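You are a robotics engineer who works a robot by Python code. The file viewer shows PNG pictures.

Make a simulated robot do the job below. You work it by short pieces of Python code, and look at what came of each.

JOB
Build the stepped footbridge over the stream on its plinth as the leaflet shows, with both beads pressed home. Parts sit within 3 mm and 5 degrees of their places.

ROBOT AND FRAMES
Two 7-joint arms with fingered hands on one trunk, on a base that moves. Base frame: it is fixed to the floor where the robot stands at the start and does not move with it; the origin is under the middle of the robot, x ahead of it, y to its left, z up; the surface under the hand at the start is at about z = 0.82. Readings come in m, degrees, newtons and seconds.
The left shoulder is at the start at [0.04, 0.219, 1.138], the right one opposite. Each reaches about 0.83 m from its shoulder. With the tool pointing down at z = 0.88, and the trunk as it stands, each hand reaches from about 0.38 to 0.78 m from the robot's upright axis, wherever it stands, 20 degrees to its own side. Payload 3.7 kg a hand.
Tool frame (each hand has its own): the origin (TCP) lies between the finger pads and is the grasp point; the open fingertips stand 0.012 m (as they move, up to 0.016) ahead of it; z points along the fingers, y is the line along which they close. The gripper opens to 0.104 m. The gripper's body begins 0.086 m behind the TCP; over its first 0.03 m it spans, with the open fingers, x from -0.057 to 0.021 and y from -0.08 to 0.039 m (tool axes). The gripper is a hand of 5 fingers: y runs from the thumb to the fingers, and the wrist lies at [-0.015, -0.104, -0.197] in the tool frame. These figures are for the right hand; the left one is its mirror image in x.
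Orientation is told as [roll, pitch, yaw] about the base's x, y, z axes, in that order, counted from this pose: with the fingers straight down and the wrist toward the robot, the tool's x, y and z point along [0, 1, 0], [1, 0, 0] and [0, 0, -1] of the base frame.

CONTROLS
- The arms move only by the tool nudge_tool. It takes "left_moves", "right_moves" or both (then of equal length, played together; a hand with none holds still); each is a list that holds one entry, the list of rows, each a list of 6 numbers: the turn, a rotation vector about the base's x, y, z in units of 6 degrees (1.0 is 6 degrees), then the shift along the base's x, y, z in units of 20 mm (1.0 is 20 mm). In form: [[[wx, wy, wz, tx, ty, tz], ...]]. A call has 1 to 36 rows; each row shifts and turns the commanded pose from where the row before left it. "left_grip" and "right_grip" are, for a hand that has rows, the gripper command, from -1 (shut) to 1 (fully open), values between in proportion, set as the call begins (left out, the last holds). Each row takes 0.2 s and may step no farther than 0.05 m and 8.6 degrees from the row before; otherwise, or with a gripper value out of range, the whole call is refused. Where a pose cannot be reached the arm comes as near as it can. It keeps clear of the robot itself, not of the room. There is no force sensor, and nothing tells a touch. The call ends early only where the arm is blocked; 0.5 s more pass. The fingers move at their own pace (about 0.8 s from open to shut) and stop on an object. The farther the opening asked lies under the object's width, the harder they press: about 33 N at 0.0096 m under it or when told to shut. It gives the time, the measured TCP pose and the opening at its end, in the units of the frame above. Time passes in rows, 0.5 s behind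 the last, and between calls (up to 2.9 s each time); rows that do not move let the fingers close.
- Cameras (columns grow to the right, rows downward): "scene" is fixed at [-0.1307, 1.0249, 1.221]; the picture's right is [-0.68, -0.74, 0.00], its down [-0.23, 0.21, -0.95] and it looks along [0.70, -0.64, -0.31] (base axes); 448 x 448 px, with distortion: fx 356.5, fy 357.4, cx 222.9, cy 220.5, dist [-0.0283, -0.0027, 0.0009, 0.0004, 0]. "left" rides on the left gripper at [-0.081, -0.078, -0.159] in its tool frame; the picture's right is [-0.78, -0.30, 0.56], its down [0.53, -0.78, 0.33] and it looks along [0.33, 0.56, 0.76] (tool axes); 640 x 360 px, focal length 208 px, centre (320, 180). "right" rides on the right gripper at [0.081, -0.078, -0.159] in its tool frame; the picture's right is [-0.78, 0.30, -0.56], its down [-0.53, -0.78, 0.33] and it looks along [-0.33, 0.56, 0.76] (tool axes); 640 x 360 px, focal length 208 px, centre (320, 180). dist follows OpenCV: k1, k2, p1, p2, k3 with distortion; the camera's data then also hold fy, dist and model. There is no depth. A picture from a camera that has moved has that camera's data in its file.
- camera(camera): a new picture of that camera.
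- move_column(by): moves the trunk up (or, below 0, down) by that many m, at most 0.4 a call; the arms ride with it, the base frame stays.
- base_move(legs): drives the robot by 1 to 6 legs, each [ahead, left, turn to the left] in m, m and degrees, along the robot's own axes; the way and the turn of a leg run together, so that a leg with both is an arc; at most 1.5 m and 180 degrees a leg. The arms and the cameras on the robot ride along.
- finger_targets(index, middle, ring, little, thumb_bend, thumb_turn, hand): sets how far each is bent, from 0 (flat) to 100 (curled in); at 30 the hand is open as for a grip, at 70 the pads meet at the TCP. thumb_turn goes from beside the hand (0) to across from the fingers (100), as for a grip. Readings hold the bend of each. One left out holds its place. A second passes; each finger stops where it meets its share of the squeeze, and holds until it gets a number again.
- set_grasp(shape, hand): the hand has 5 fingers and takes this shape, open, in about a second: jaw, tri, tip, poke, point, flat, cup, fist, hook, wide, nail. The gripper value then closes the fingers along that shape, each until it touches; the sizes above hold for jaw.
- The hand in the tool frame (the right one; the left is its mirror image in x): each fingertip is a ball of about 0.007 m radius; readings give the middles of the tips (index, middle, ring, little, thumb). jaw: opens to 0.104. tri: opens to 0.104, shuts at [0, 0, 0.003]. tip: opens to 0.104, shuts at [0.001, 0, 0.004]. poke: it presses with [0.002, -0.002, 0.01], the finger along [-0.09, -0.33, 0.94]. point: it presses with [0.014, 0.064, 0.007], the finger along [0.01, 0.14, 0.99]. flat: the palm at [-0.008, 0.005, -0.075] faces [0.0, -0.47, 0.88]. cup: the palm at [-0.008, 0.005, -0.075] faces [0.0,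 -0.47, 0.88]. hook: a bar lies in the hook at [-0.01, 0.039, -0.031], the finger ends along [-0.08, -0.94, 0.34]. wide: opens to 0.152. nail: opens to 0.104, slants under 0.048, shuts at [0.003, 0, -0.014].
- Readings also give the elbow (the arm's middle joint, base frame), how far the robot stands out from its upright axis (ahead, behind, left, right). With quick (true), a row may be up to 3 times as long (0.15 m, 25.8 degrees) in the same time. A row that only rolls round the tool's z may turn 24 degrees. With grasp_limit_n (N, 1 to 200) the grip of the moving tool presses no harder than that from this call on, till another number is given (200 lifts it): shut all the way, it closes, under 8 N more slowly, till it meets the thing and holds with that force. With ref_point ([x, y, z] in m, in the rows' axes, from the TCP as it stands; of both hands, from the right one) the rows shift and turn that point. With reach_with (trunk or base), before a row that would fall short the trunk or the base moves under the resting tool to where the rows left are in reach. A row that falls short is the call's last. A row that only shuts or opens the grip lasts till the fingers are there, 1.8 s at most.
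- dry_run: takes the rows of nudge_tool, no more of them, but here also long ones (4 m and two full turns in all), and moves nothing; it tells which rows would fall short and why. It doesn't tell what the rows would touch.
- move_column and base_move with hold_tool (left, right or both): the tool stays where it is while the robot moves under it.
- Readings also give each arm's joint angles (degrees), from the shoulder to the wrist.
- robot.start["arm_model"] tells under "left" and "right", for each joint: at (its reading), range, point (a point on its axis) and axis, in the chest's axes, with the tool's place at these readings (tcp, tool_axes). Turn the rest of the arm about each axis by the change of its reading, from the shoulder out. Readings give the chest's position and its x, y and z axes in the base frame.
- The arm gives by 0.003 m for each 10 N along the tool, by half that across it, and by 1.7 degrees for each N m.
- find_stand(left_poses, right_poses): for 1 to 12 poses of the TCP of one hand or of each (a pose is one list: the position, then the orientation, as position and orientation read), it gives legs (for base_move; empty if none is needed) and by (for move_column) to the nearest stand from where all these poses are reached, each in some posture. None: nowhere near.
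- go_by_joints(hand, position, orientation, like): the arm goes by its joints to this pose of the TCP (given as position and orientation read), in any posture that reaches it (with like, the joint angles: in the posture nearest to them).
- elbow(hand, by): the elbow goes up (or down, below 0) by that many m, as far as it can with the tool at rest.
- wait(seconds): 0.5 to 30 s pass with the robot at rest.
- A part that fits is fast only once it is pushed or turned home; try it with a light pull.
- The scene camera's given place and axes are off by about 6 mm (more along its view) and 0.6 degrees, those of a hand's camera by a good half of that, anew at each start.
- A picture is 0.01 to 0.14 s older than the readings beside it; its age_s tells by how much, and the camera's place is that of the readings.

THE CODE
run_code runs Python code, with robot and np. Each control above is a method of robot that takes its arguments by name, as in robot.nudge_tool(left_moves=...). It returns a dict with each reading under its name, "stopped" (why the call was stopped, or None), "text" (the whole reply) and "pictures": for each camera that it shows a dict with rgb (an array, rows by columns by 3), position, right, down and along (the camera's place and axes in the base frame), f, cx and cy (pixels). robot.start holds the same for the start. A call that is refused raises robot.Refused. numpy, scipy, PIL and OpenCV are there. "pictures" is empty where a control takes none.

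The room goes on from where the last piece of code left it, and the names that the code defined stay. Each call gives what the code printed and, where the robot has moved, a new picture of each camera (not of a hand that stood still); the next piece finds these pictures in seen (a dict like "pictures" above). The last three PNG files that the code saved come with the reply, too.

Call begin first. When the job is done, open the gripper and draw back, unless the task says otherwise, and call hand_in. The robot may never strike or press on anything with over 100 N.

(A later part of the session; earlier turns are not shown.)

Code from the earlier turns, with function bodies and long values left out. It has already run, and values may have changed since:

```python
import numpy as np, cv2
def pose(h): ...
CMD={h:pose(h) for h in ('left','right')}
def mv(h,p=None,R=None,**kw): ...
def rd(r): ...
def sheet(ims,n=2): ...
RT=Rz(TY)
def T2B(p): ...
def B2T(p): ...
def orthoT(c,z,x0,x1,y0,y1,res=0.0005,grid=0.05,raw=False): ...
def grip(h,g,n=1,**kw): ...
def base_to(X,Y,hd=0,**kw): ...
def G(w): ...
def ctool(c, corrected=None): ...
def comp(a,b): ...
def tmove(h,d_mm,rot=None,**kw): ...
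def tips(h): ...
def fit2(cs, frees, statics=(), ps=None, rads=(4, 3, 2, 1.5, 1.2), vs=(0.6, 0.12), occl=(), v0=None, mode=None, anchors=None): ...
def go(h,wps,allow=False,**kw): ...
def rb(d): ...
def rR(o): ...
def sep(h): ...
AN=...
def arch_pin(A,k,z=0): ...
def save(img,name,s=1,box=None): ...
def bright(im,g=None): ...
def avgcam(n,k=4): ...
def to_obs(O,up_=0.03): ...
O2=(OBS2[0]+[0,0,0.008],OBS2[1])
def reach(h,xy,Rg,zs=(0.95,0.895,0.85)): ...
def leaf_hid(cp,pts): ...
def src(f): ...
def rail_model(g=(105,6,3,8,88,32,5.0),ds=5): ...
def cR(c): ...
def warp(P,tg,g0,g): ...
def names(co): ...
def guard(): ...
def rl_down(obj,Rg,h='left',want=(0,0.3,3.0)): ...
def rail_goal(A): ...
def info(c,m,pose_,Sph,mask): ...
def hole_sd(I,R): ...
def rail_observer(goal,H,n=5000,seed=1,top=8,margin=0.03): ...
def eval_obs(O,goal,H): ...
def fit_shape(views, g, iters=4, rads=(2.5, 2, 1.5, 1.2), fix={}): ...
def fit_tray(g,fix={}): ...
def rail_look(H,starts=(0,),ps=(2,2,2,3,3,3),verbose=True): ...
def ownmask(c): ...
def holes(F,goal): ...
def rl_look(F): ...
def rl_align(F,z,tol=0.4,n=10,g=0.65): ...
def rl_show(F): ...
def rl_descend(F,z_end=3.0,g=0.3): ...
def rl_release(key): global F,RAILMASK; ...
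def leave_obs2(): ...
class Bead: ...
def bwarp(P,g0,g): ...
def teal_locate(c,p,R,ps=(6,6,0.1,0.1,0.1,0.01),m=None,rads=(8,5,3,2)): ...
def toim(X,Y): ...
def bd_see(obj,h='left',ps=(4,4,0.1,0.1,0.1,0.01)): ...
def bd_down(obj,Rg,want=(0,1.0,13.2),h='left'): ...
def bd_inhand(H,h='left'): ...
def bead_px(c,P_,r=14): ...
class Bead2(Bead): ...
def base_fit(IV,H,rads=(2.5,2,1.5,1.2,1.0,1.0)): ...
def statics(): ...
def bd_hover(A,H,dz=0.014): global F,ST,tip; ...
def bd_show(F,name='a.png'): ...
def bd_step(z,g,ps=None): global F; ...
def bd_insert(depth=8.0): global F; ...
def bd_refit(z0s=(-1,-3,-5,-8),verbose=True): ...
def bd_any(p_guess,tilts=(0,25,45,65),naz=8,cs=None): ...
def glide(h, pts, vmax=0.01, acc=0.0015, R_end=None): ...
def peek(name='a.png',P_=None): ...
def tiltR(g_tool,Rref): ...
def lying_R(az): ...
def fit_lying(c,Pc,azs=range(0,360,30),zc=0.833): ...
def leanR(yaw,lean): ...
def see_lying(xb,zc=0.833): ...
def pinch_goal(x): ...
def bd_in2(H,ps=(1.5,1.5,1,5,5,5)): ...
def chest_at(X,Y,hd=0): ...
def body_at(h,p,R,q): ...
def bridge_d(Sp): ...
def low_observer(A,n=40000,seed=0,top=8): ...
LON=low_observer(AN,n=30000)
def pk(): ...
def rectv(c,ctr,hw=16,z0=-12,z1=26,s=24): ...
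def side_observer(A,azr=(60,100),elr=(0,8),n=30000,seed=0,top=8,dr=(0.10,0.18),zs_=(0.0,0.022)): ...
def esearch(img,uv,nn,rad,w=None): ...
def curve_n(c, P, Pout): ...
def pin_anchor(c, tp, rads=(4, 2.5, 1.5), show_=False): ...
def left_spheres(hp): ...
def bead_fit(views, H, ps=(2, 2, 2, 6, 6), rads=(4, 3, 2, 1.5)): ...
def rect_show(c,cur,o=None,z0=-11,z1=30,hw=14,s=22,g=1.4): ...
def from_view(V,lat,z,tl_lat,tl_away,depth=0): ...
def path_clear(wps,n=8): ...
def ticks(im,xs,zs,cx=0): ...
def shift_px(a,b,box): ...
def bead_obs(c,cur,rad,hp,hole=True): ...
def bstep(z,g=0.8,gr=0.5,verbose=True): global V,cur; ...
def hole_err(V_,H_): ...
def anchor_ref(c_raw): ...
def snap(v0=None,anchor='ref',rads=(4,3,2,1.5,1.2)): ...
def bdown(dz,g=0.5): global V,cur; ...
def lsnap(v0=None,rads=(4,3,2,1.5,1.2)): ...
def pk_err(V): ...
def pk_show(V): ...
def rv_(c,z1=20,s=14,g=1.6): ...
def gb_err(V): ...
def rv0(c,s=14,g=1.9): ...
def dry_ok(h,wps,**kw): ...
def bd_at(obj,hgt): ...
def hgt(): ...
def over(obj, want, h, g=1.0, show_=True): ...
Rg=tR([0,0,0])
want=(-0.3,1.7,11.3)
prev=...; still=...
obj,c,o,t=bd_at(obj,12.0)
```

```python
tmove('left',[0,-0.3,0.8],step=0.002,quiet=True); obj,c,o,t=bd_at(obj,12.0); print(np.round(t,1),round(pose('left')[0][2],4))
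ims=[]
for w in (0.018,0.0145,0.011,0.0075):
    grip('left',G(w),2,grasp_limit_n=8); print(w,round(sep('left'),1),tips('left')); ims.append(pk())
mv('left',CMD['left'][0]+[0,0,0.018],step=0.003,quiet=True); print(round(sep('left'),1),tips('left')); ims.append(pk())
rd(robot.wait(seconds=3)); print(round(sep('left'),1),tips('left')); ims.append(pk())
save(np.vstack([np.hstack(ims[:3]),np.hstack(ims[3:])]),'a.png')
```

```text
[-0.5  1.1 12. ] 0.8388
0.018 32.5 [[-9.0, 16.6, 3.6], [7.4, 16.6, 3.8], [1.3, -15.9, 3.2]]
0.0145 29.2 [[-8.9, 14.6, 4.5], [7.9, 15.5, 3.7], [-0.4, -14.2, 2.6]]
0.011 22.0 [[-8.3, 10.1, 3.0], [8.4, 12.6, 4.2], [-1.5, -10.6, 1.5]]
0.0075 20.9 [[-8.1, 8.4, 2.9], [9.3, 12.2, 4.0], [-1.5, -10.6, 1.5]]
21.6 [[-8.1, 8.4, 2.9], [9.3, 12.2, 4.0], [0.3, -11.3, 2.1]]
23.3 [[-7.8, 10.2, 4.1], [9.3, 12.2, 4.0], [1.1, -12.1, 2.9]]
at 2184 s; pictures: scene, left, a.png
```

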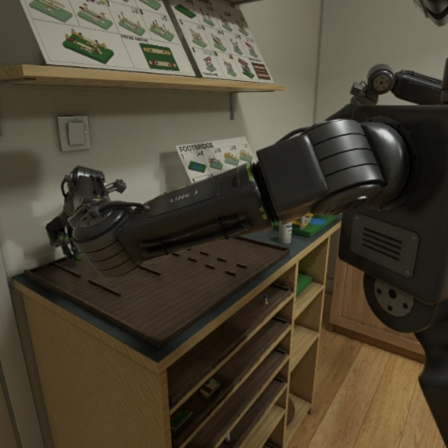

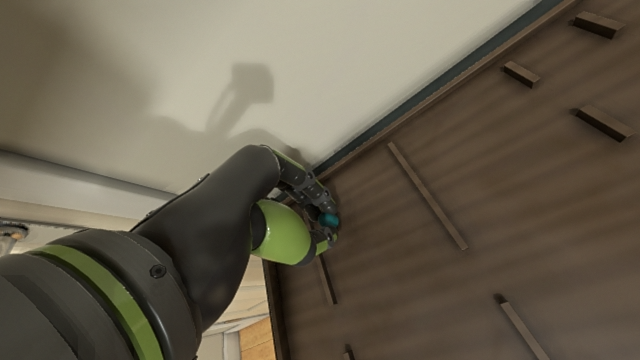

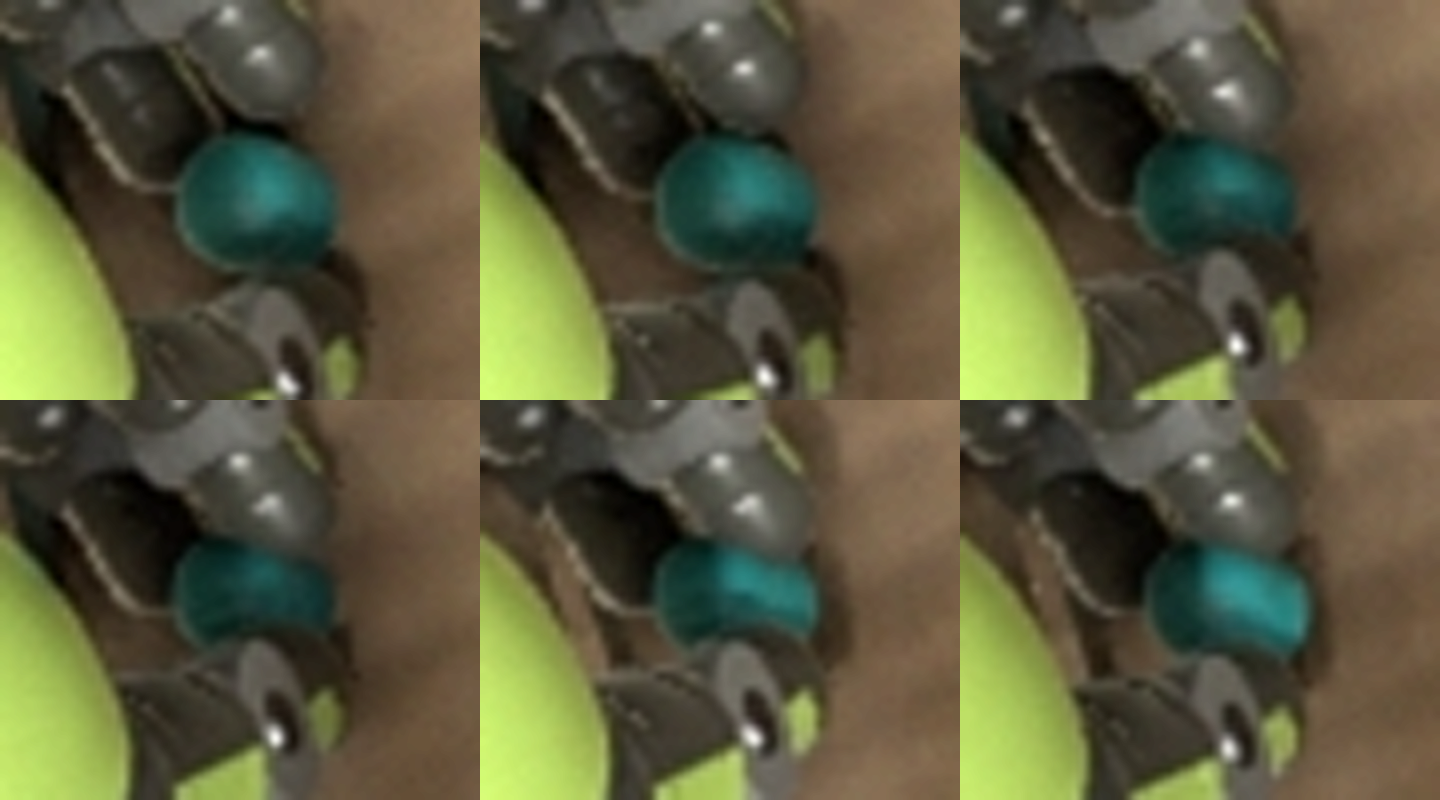

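```python
ims=[pk()]; prev=avgcam('left')
mv('left',CMD['left'][0]-[0,0,0.012],step=0.003,quiet=True)
for i in range(4):
    c=avgcam('left'); print(shift_px(prev['rgb'],c['rgb'],(314,208,341,230)),round(sep('left'),1),tips('left')); prev=c; ims.append(pk()); rd(robot.wait(seconds=3))
ims.append(pk())
save(np.vstack([np.hstack(ims[:3]),np.hstack(ims[3:])]),'a.png')
```

```text
[ 0.07 -0.9 ] 22.4 [[-8.5, 9.6, 3.1], [8.0, 12.3, 4.7], [-0.5, -11.5, 3.5]]
[-0.19  0.25] 22.8 [[-7.9, 10.4, 3.3], [8.0, 12.3, 4.7], [-0.5, -11.5, 3.5]]
[-0.   -0.01] 22.8 [[-7.9, 10.4, 3.3], [8.0, 12.3, 4.7], [-0.5, -11.5, 3.5]]
[-0.14 -0.24] 21.2 [[-8.9, 9.5, 2.9], [9.4, 10.6, 3.8], [1.1, -11.2, 2.5]]
at 2197 s; pictures: scene, left, a.png
```

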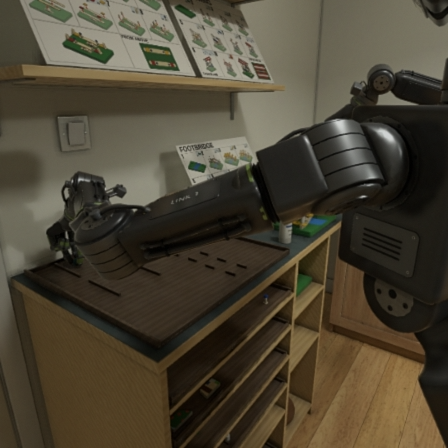

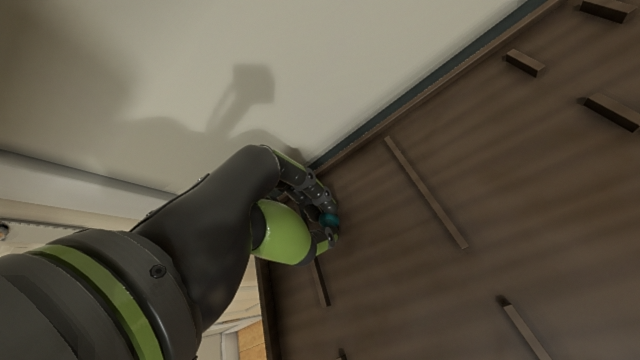

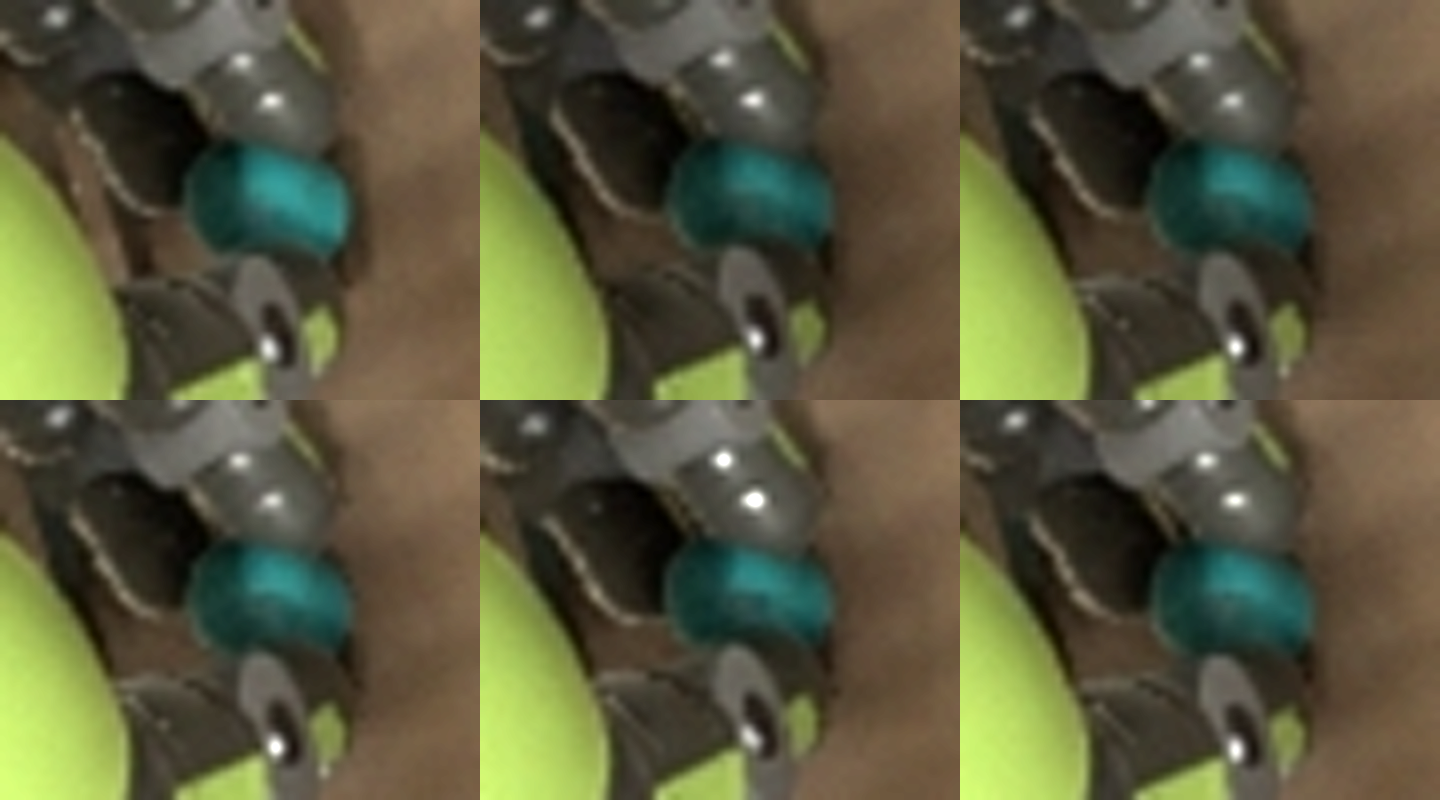

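```python
p_=B2T(CMD['left'][0]); print(np.round(p_,4))
reach('left',(0.68,0.535),Rg,zs=(0.85,0.838))
wps=[(T2B([p_[0]-0.01,0.555,0.852]),Rg),(T2B([0.68,0.535,0.852]),Rg)]
if dry_ok('left',wps,step=0.01): glide('left',[w[0] for w in wps],vmax=0.010,acc=0.002)
print(round(sep('left'),1),tips('left')); save(pk(),'a.png')
c=avgcam('left'); save(bright(orthoT(c,0.834,0.60,0.80,0.44,0.64,res=0.0003,grid=0.02),2.0),'b.png')
```

```text
[0.8638 0.5694 0.8433]
[ 31.  71. -40. 117.  38. -76.  69.] 0.0 {'table': 0.017, 'tray': -0.026}
[ 30.  71. -41. 116.  37. -74.  70.] 0.0 {'table': 0.005, 'tray': -0.038}
20 every row is in reach
left fingertips at the last pose, as now bent (base frame): [[0.572, 0.653, 0.849], [0.57, 0.671, 0.849], [0.549, 0.683, 0.912], [0.545, 0.693, 0.918], [0.548, 0.658, 0.85]]
24 rows
21.6 [[-8.3, 9.9, 3.7], [8.8, 10.7, 3.7], [-0.1, -11.3, 1.8]]
at 2202 s; pictures: scene, left, a.png, b.png
```

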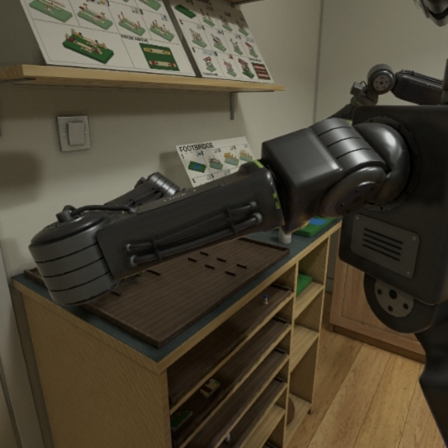

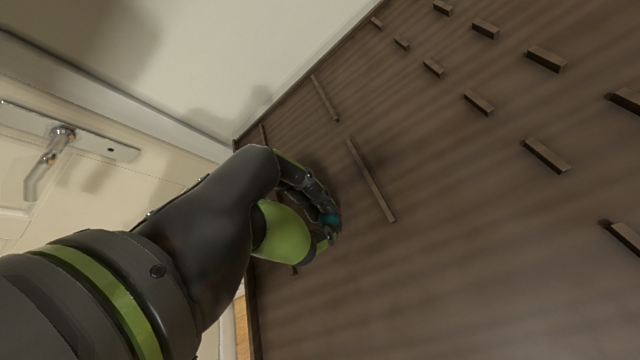

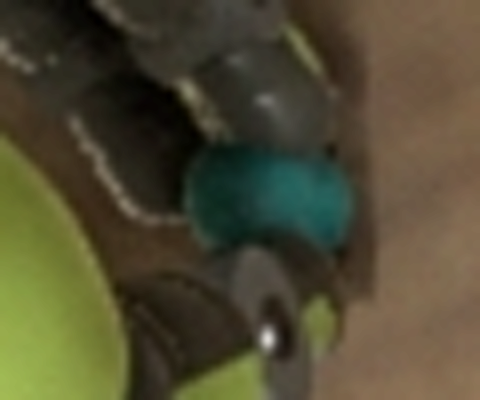

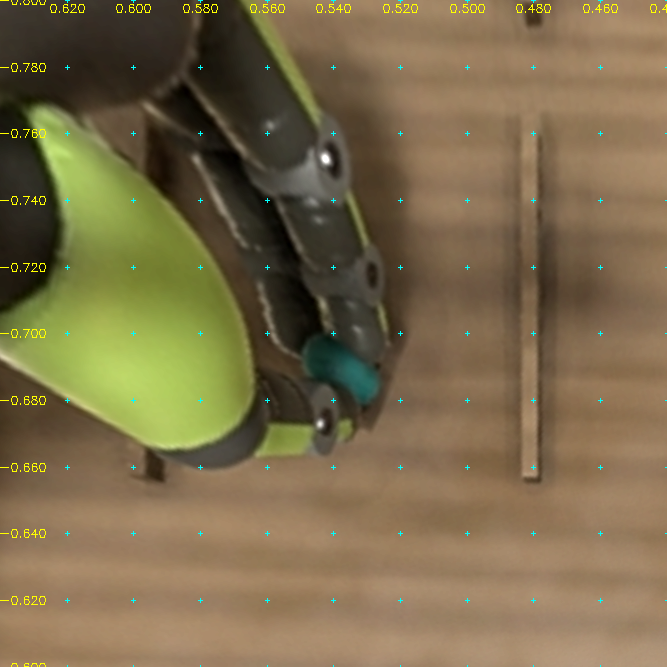

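```python
mv('left',np.r_[CMD['left'][0][:2],0.844],step=0.002,quiet=True); prev=avgcam('left'); ims=[]
for i in range(6):
    mv('left',CMD['left'][0]-[0,0,0.0012],step=0.002,quiet=True); c=avgcam('left'); sh_=shift_px(prev['rgb'],c['rgb'],(400,40,630,260)); sb=shift_px(prev['rgb'],c['rgb'],(316,211,341,228))
    lag=(pose('left')[0][2]-CMD['left'][0][2])*1000; print(round(CMD['left'][0][2],4),'lag %.1f'%lag,sh_,sb,tips('left')); prev=c; ims.append(pk())
    if lag>3.0 or CMD['left'][0][2]<0.8385: break
save(sheet(ims),'a.png')
```

```text
0.8428 lag 2.1 [-0.08  0.03] [-0.07 -0.04] [[-8.3, 9.9, 3.7], [9.1, 11.2, 3.5], [-0.1, -11.3, 1.8]]
0.8416 lag 1.2 [ 1.01 -0.99] [-0.04 -0.03] [[-8.3, 9.9, 3.7], [9.1, 11.2, 3.5], [-0.1, -11.3, 1.8]]
0.8404 lag 0.2 [-0.54 -0.96] [-0.04 -0.02] [[-8.3, 9.9, 3.7], [9.1, 11.2, 3.5], [-0.1, -11.3, 1.8]]
0.8392 lag 1.3 [-0.36 -1.  ] [-0.07 -0.04] [[-8.3, 9.9, 3.7], [9.1, 11.2, 3.5], [-0.1, -11.3, 1.8]]
0.838 lag 2.3 [ 0.52 -1.48] [-0.11 -0.01] [[-8.3, 9.9, 3.7], [9.1, 11.2, 3.5], [-0.1, -11.3, 1.8]]
at 2206 s; pictures: scene, left, a.png
```

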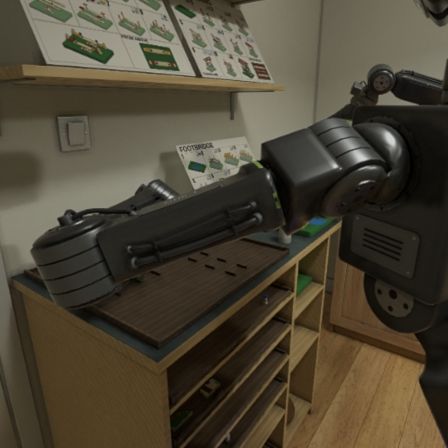

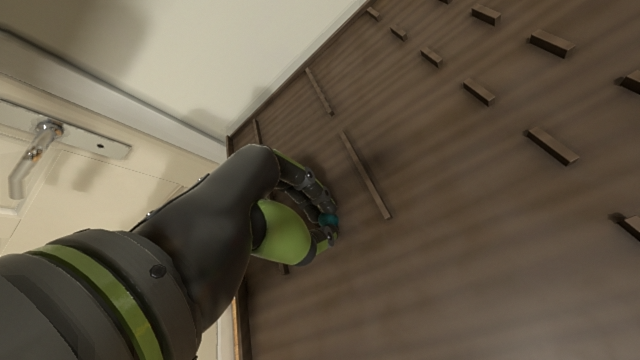

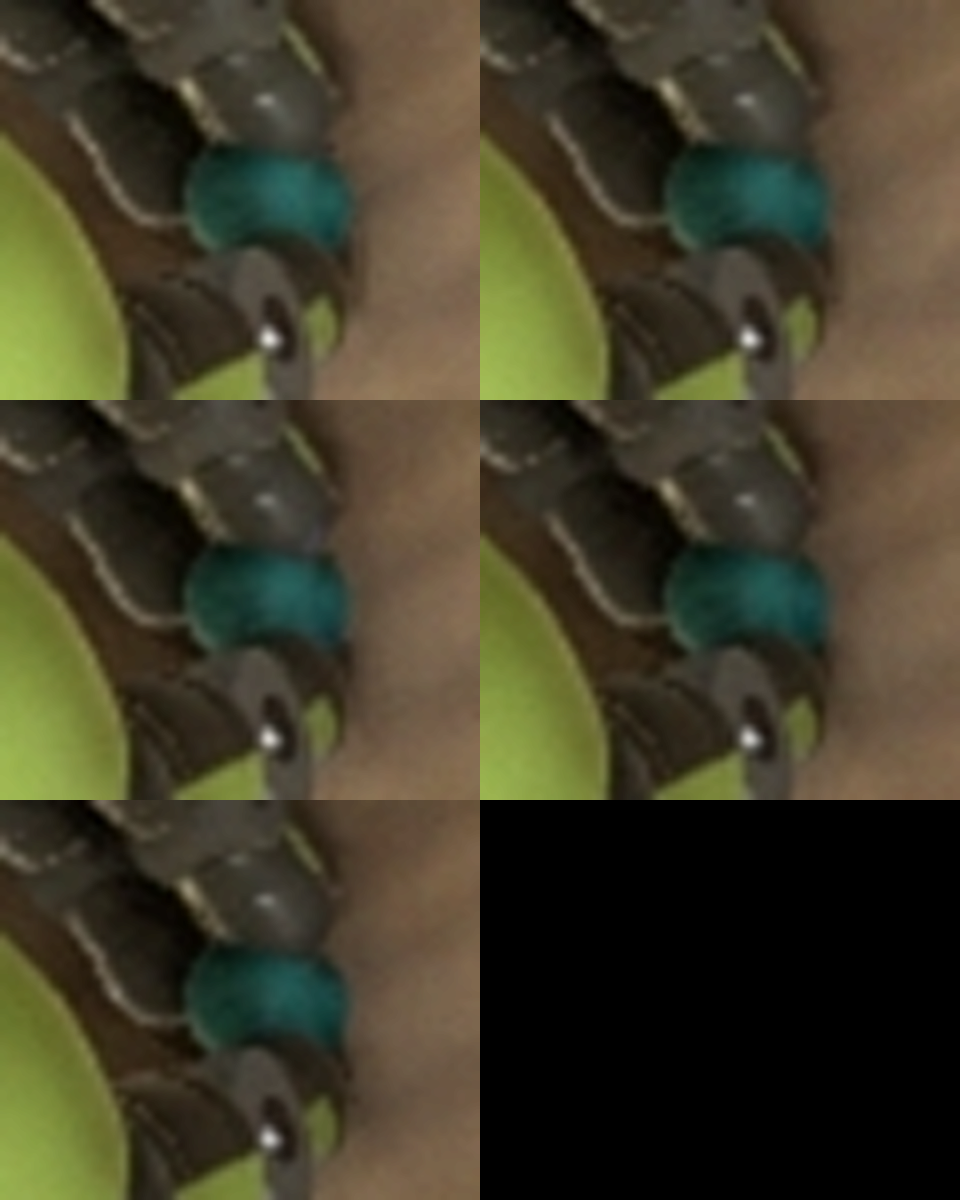

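```python
ims=[]; first=prev
for i in range(4):
    mv('left',CMD['left'][0]-[0,0,0.001],step=0.002,quiet=True); c=avgcam('left'); sh_=shift_px(prev['rgb'],c['rgb'],(400,40,630,260)); sb=shift_px(first['rgb'],c['rgb'],(316,211,341,228))
    lag=(pose('left')[0][2]-CMD['left'][0][2])*1000; print(round(CMD['left'][0][2],4),'lag %.1f'%lag,sh_,sb,tips('left')); prev=c; ims.append(pk())
    if lag>3.5 or sb[0]<-0.8: break
save(sheet(ims),'a.png')
```

```text
0.837 lag 2.8 [0.66 0.69] [-0.12  0.09] [[-8.3, 9.9, 3.7], [9.1, 11.2, 3.5], [-0.1, -11.3, 1.8]]
0.836 lag 2.9 [ 0.08 -0.55] [-0.07  0.12] [[-8.3, 9.9, 3.7], [9.1, 11.2, 3.5], [-0.1, -11.3, 1.8]]
0.835 lag 3.6 [ 0.06 -0.03] [-0.15  0.14] [[-8.3, 9.9, 3.7], [8.8, 10.0, 2.9], [-0.1, -11.3, 1.8]]
at 2207 s; pictures: scene, a.png
```

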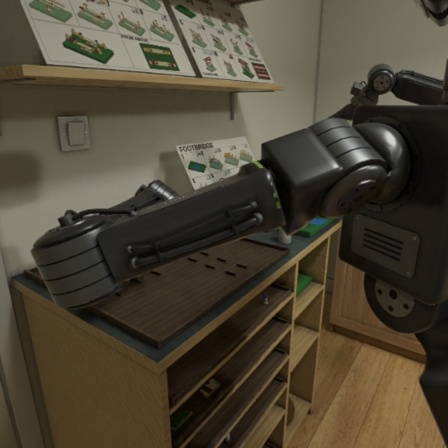

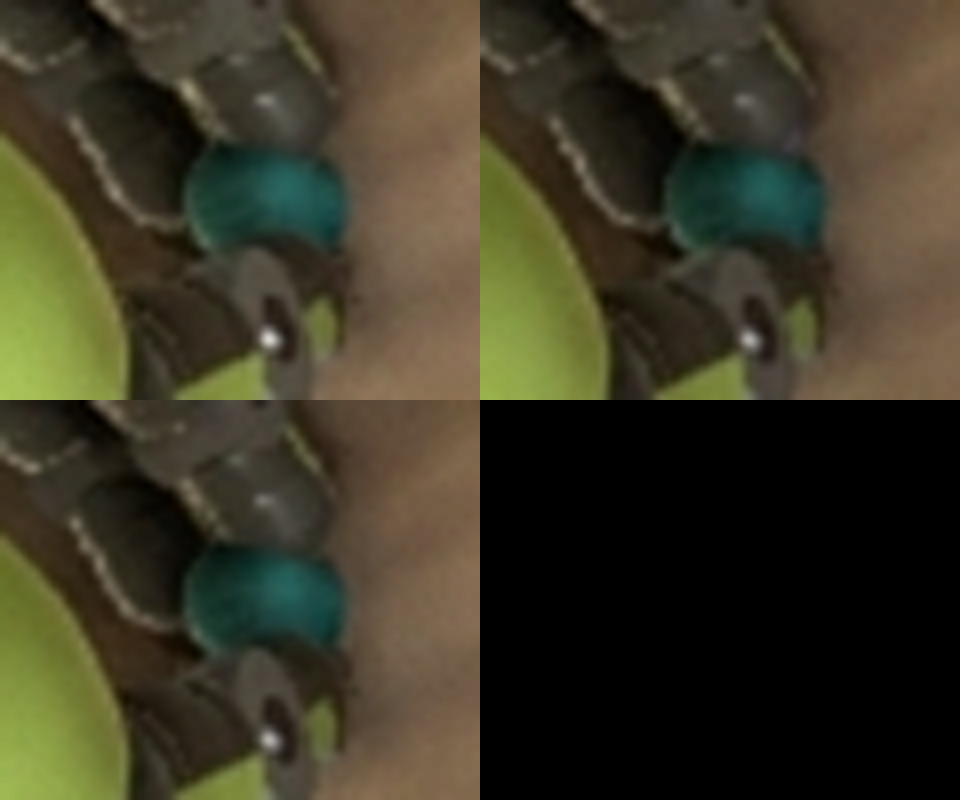

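```python
mv('left',CMD['left'][0]+[0,0,0.014],step=0.002,quiet=True); first=avgcam('left'); ims=[pk()]
for i in range(5):
    rd(robot.wait(seconds=3)); c=avgcam('left'); print(shift_px(first['rgb'],c['rgb'],(316,211,341,228)),round(sep('left'),1),tips('left')); ims.append(pk())
save(np.vstack([np.hstack(ims[:3]),np.hstack(ims[3:])]),'a.png')
```

```text
[ 0.3  -0.34] 23.4 [[-9.4, 10.6, 4.4], [8.3, 11.8, 4.4], [0.2, -12.2, 3.4]]
[ 0.64 -0.18] 23.3 [[-9.4, 10.6, 4.4], [7.8, 11.6, 2.8], [0.2, -12.2, 3.4]]
[0.7  0.32] 23.0 [[-9.4, 10.6, 4.4], [8.8, 10.9, 3.6], [0.2, -12.2, 3.4]]
[0.7  0.25] 23.0 [[-9.4, 10.6, 4.4], [8.8, 10.9, 3.6], [0.2, -12.2, 3.4]]
[0.67 0.24] 23.0 [[-9.4, 10.6, 4.4], [8.8, 10.9, 3.6], [0.2, -12.2, 3.4]]
at 2224 s; pictures: scene, left, a.png
```

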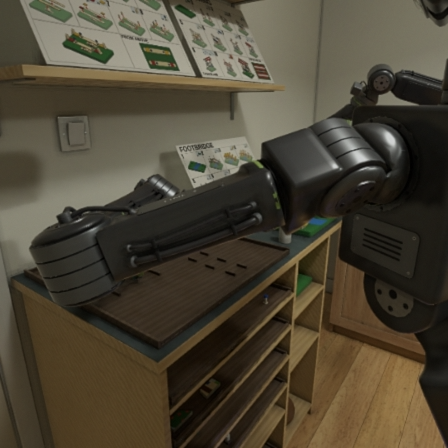

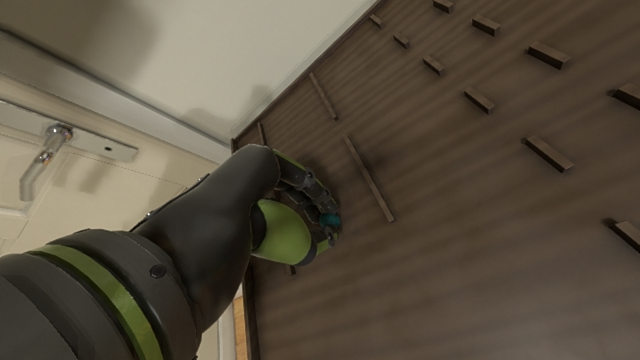

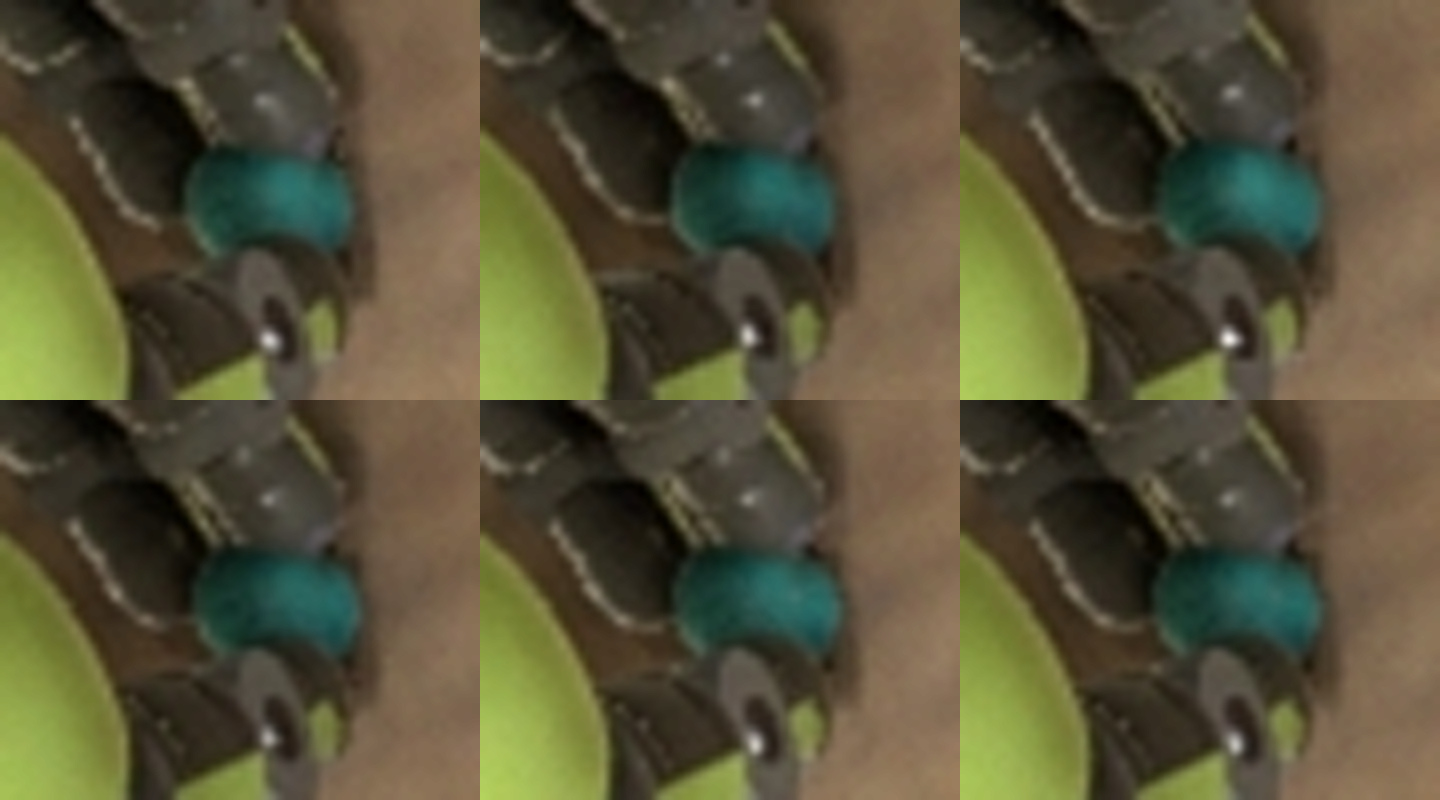

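```python
mv('left',np.r_[CMD['left'][0][:2],0.8372],step=0.0015,quiet=True); ims=[pk()]; print(round(pose('left')[0][2],4),tips('left'))
grip('left',G(0.018),2); ims.append(pk()); print(tips('left'))
grip('left',G(0.024),2); ims.append(pk()); print(tips('left'),round(pose('left')[0][2],4))
obj=comp(CMD['left'],(np.array([0,0.002,0.012]),Rg.T@RT)); obj,c,o,t=bd_at(obj,12.0); print(np.round(t,1),o['n'],o['e'])
save(np.hstack(ims),'a.png')
```

```text
0.8384 [[-9.4, 10.6, 4.4], [8.4, 10.4, 3.8], [-1.2, -12.7, 2.7]]
[[-9.2, 14.2, 4.2], [9.9, 14.5, 3.9], [-0.4, -15.8, 3.5]]
[[-8.8, 18.8, 3.8], [9.1, 18.5, 3.7], [-0.9, -20.6, 2.4]] 0.8387
[-0.6  1.8 12. ] 48 0.23529685257417013
at 2228 s; pictures: scene, left, a.png
```

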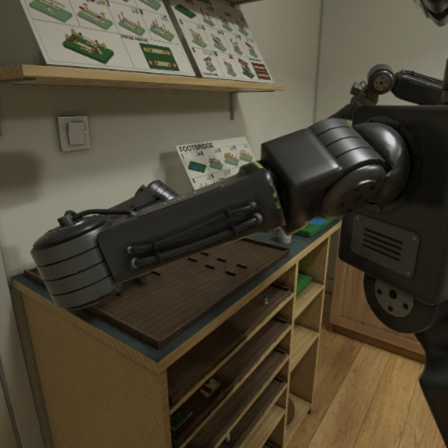

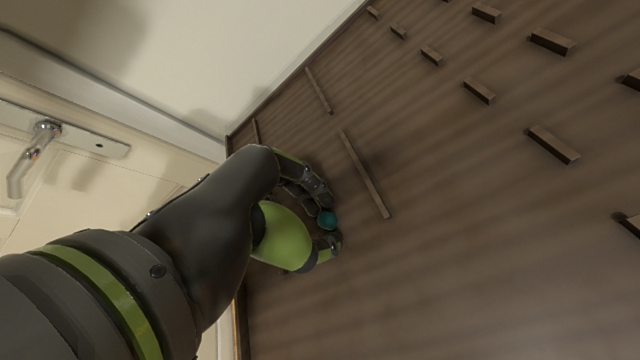

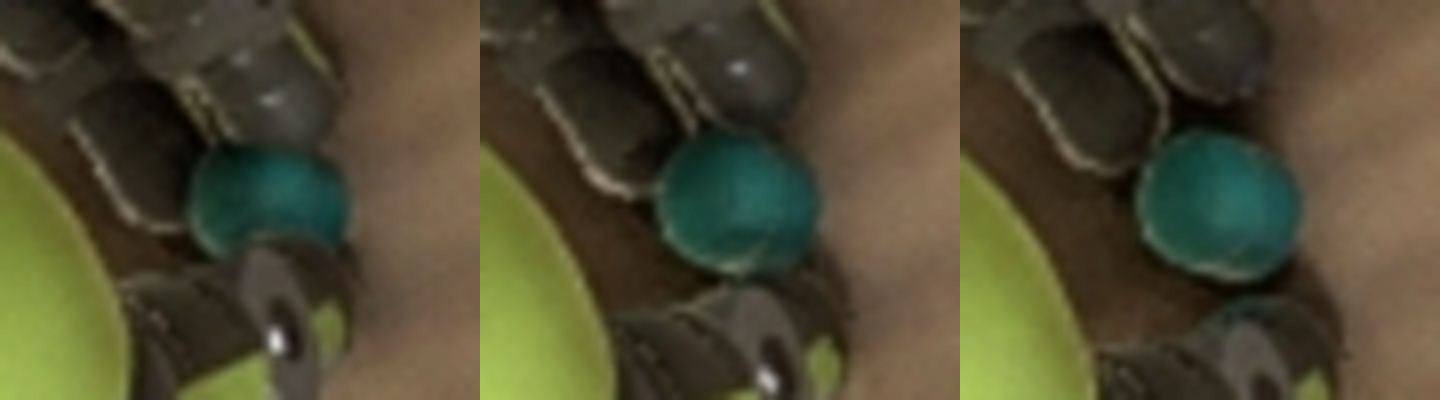

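```python
tmove('left',np.r_[(t-[0.4,2.2,0])[:2]*0.9,-0.3],step=0.002,quiet=True); obj,c,o,t=bd_at(obj,12.0); print(np.round(t,1),round(pose('left')[0][2],4),round(CMD['left'][0][2],4))
def close_test(ws=(0.018,0.0145,0.011,0.0075),n=4):
    ims=[]
    for w in ws:
        grip('left',G(w),2,grasp_limit_n=8); print(w,round(sep('left'),1),tips('left'))
    ims.append(pk()); mv('left',CMD['left'][0]+[0,0,0.012],step=0.002,quiet=True); first=avgcam('left'); ims.append(pk())
    for i in range(n):
        rd(robot.wait(seconds=3)); c=avgcam('left'); print(shift_px(first['rgb'],c['rgb'],(316,211,341,228)),round(sep('left'),1),tips('left')); ims.append(pk())
    ims=[cv2.line(cv2.line(im.copy(),(172,150),(172,260),(255,0,255),1),(340,150),(340,260),(255,0,255),1) for im in ims]
    save(np.vstack([np.hstack(ims[:3]),np.hstack(ims[-3:])]),'a.png')
close_test()
```

```text
[-0.3  1.8 12. ] 0.8386 0.8375
0.018 33.0 [[-7.6, 15.8, 4.1], [8.6, 15.9, 3.2], [0.4, -17.2, 2.9]]
0.0145 29.6 [[-9.1, 14.2, 4.1], [8.9, 15.3, 4.3], [-0.2, -14.8, 3.0]]
0.011 23.1 [[-9.4, 12.2, 2.7], [9.2, 12.6, 3.7], [-0.9, -10.7, 1.7]]
0.0075 24.5 [[-9.4, 12.2, 2.7], [9.2, 12.6, 3.7], [-1.3, -12.1, 3.1]]
[-0.3  -0.31] 22.8 [[-7.9, 11.5, 3.3], [9.5, 11.6, 3.4], [-0.7, -11.2, 2.7]]
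[-0.29 -0.36] 22.5 [[-7.9, 11.5, 3.3], [9.5, 11.6, 3.4], [-0.1, -10.9, 3.0]]
[-0.79 -0.26] 23.3 [[-8.9, 11.8, 4.4], [8.8, 13.0, 4.0], [0.3, -10.9, 2.0]]
[-0.43  0.04] 22.4 [[-8.9, 11.8, 4.4], [9.2, 11.7, 2.9], [-0.9, -10.6, 2.6]]
at 2246 s; pictures: scene, left, a.png
```

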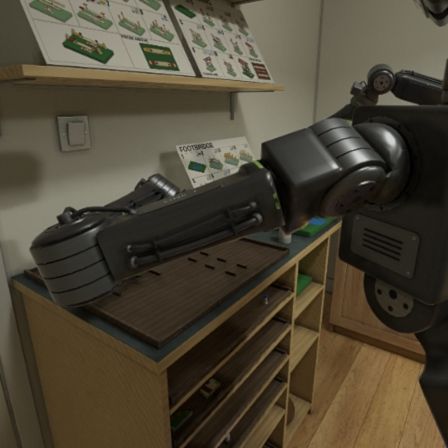

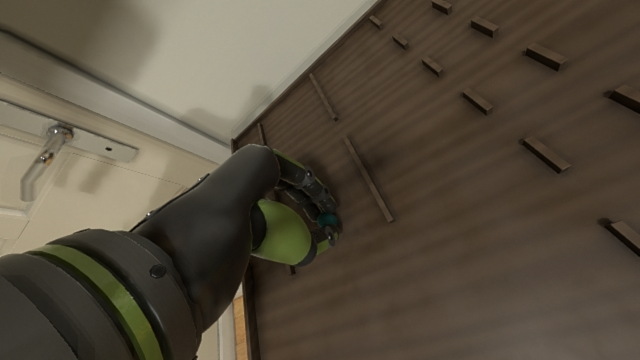

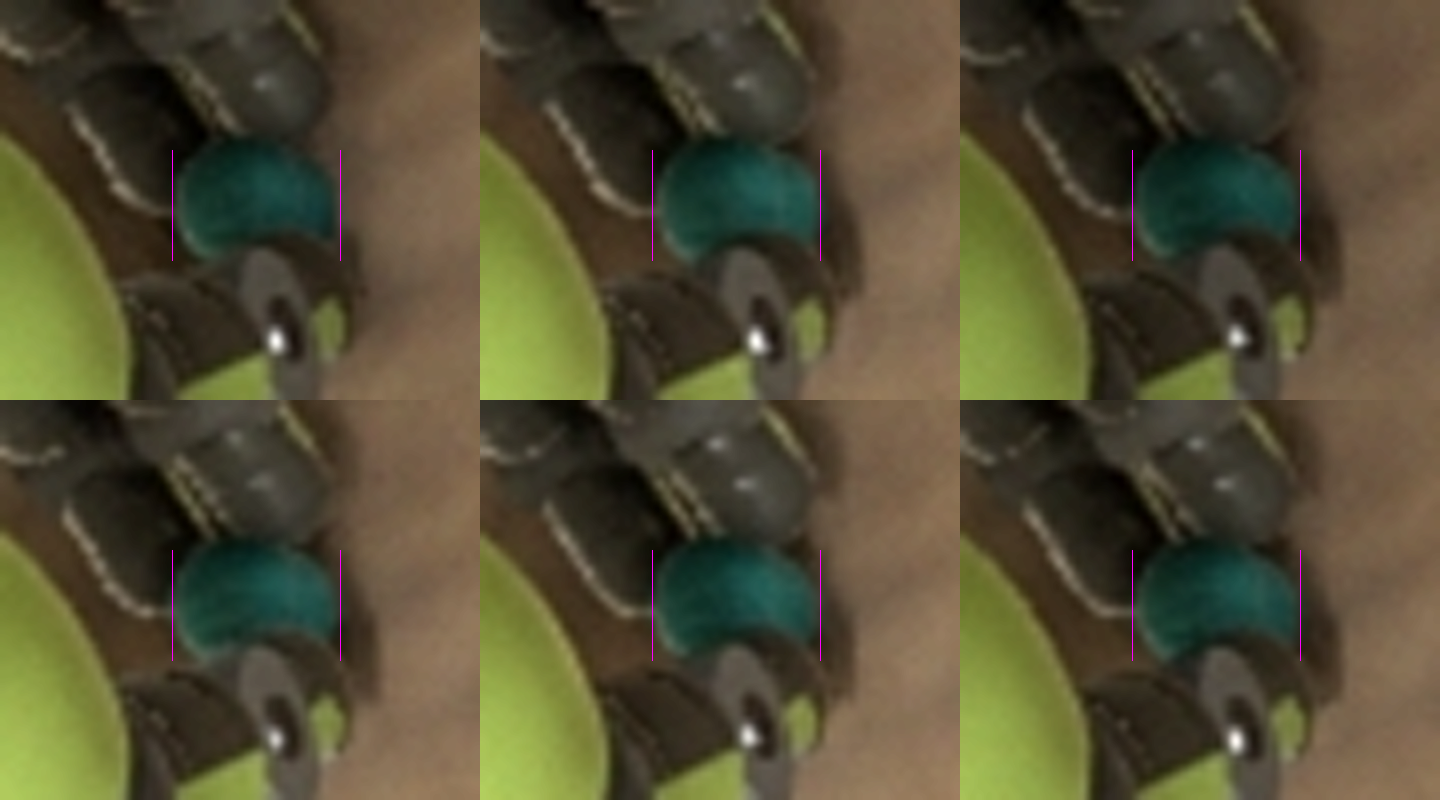

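```python
first=avgcam('left'); rd(robot.wait(seconds=10)); c=avgcam('left'); sb=shift_px(first['rgb'],c['rgb'],(316,211,341,228)); print(sb,round(sep('left'),1),tips('left'))
Hn,im=bd_in2((np.array([-0.5e-3,1.5e-3,12e-3]),Rg.T@RT)); save(np.hstack([cv2.resize(im,(480,400)),pk()]),'a.png')
print(np.round(B2T(rb([0.52,0.20,1.06])),3))
```

```text
[-0.42 -0.6 ] 22.7 [[-9.1, 11.3, 3.6], [9.2, 11.7, 2.9], [0.0, -11.2, 3.0]]
H [-0.1  1.5 12.7] [-0.05  0.03 -1.  ] ctr [-0.4  1.7  5.2] 32 0.18 22.7
[0.647 0.345 1.06 ]
at 2256 s; pictures: scene, a.png
```

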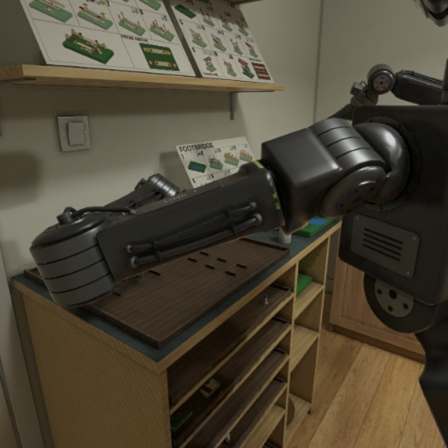

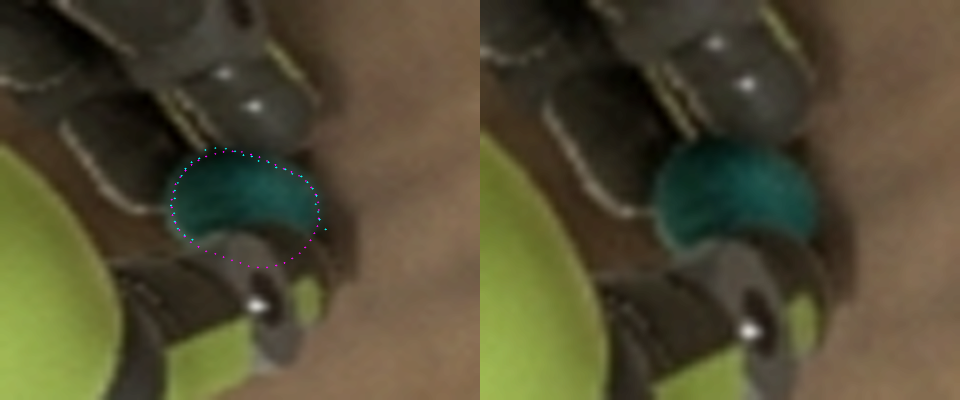

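```python
ims=[pk()]
pts=[T2B([0.665,0.50,0.90]),rb([0.52,0.20,1.0])]
if dry_ok('left',[(pts[0],Rg),(pts[1],rR([0,0,0]))],step=0.02): glide('left',pts,vmax=0.012,acc=0.002,R_end=rR([0,0,0]))
ims.append(pk()); print(round(sep('left'),1),tips('left'),np.round(B2T(CMD['left'][0]),3))
base_to(0.04,0.30,0); ims.append(pk()); print(round(sep('left'),1),tips('left'),np.round(B2T(CMD['left'][0]),3))
save(np.hstack(ims),'a.png')
```

```text
14 every row is in reach
left fingertips at the last pose, as now bent (base frame): [[0.575, 0.455, 0.998], [0.58, 0.472, 0.998], [0.569, 0.491, 1.067], [0.57, 0.503, 1.072], [0.555, 0.469, 0.998]]
26 rows
22.7 [[-9.1, 11.3, 3.6], [9.2, 11.7, 2.9], [0.0, -11.2, 3.0]] [0.647 0.345 1.   ]
base (array([0.0437, 0.2955]), 0.09999999999999964) t 2265.5 [0.57, 0.359, 0.499, 0.548]
21.8 [[-7.9, 12.3, 2.5], [9.2, 11.7, 2.9], [-0.4, -9.8, 2.2]] [0.561 0.499 1.002]
at 2266 s; pictures: scene, right, left, a.png
```

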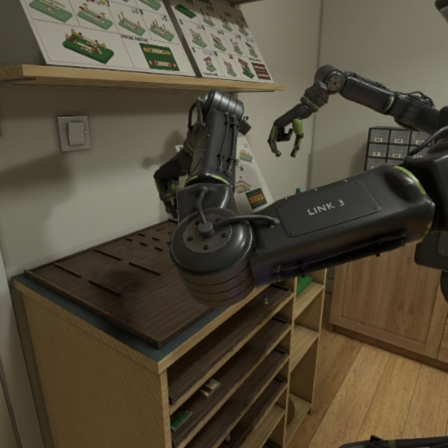

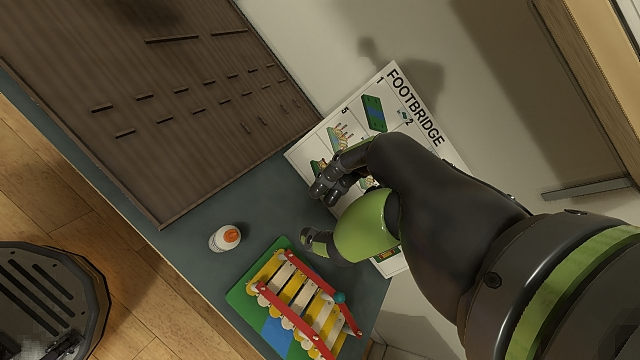

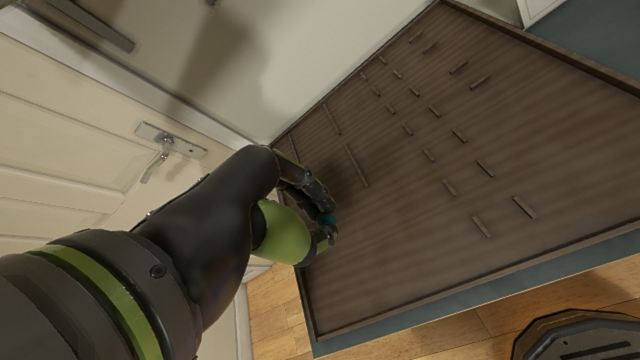

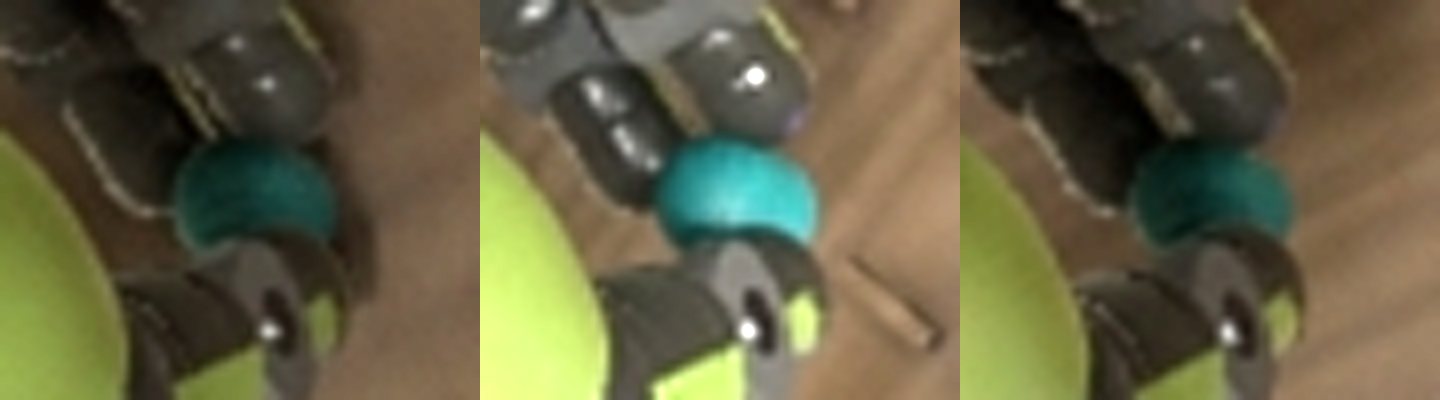

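```python
glide('left',[rb([0.52,0.20,1.05])],vmax=0.012,acc=0.003)
base_to(0,-0.12,0); save(pk(),'a.png'); print(round(sep('left'),1),tips('left'))
SON=side_observer(AN,azr=(52,70))
```

```text
8 rows
base (array([ 0.0024, -0.1244]), -0.29999999999999893) t 2270.5 [0.573, 0.358, 0.493, 0.549]
22.8 [[-7.9, 12.3, 2.5], [9.2, 11.7, 2.9], [0.0, -10.8, 2.2]]
1836
0.013 [ 0.566 -0.239  0.949] [  2. -68. -13.] d 0.104 az 70 el 1 [105.  42.] [  64.   30. -101.  106.  -43.  -98.  104.] clr 0.094 0.03 0.058
0.021 [ 0.578 -0.213  0.993] [-25. -79.  21.] d 0.102 az 68 el 1 [125. 111.] [ 61.  32. -95. 103. -59. -85. 102.] clr 0.081 0.05 0.057
0.023 [ 0.571 -0.23   0.98 ] [-31. -69.  20.] d 0.106 az 68 el 3 [125.  56.] [  68.   32. -102.  109.  -45.  -93.   94.] clr 0.106 0.051 0.058
0.023 [ 0.565 -0.225  0.993] [-37. -75.  28.] d 0.109 az 69 el 1 [120.  84.] [  65.   32. -100.  108.  -53.  -92.   95.] clr 0.099 0.057 0.053
0.024 [ 0.581 -0.21   0.992] [-18. -80.  17.] d 0.104 az 66 el 1 [124. 119.] [ 59.  32. -93. 103. -61. -82. 105.] clr 0.078 0.048 0.059
0.025 [ 0.578 -0.22   0.961] [  5. -71.  -9.] d 0.104 az 70 el 3 [130.  95.] [ 61.  31. -96. 105. -49. -88. 106.] clr 0.086 0.028 0.057
0.025 [ 0.574 -0.232  0.984] [-34. -72.  27.] d 0.112 az 62 el 0 [110.  48.] [ 64.  34. -98. 108. -51. -86.  96.] clr 0.097 0.055 0.062
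0.025 [ 0.561 -0.24   0.938] [  4. -64. -13.] d 0.119 az 68 el 1 [110.  41.] [ 62.  33. -99. 109. -42. -93. 105.] clr 0.085 0.027 0.072
at 2271 s; pictures: scene, right, left, a.png
```

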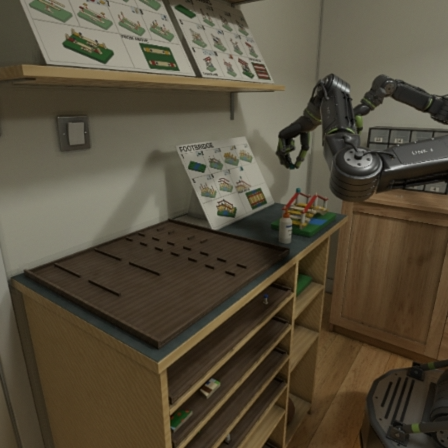

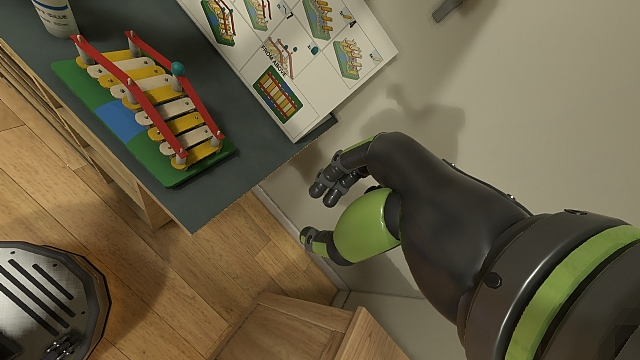

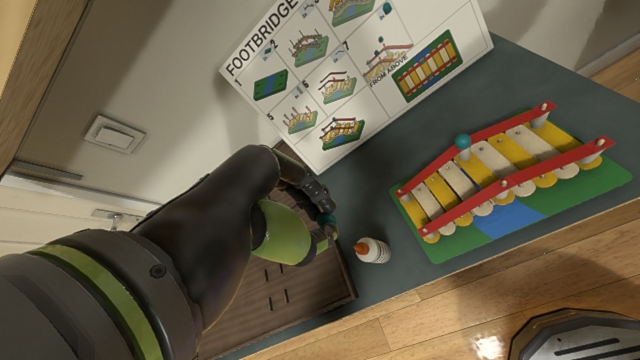

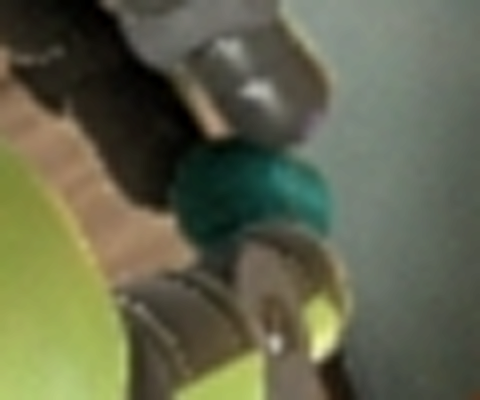

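```python
to_obs(O2)
LO=LON[6]; wps=[(LO[0]+[0,0,0.04],LO[1])]
print(path_clear(wps+[(LO[0]+[0,0,0.003],LO[1])]))
if dry_ok('right',wps+[LO],step=0.015,ang=5): go('right',wps,step=0.015,ang=5)
ST=statics(); tip=arch_pin(AN,0,50); TIP=tip+[0,0,0.0005]
cs=[avgcam('left'),avgcam('right')]; F0=fit2(cs[:1],[],ST,ps=np.zeros((0,6)),vs=(5,0.6),rads=(8,6,4,3,2,1.5)); print(F0['v'],F0['n'])
hp=ctool(cs[0],F0['cams'][0]); print('odometry offset',np.round(RT.T@(hp[0]-pose('left')[0])*1000,1)); save(pk(),'a.png')
```

```text
right t=2274.7 [ 0.6769 -0.0391  0.9586] [  4.2 -38.2  67.3] err mm [0.1 0.6 0.6] deg [ 0.2  0.1 -0.2] w 0.026
[ 0.025  0.071  0.193 -0.   ]
11 every row is in reach
right fingertips at the last pose, as now bent (base frame): [[0.663, 0.019, 0.987], [0.678, 0.009, 0.989], [0.655, -0.054, 0.984], [0.66, -0.066, 0.987], [0.665, 0.0, 0.95]]
right t=2276.8 [0.6658 0.0034 1.0101] [-16.1 -69.7  71.3] err mm [ 0.3  0.3 -0.6] deg [-0.2 -0.   0.2] w 0.026
[[ 2.0159 -0.032  -0.7593  0.0773 -0.4934  0.0269]] [[67, 29, 14, 26, 70, 44, 33, 65, 81, 46, 43, 58, 16, 7, 17, 17, 23, 21, 116, 126, 44]]
odometry offset [-0.4 -0.1 -0.1]
at 2277 s; pictures: scene, right, a.png
```

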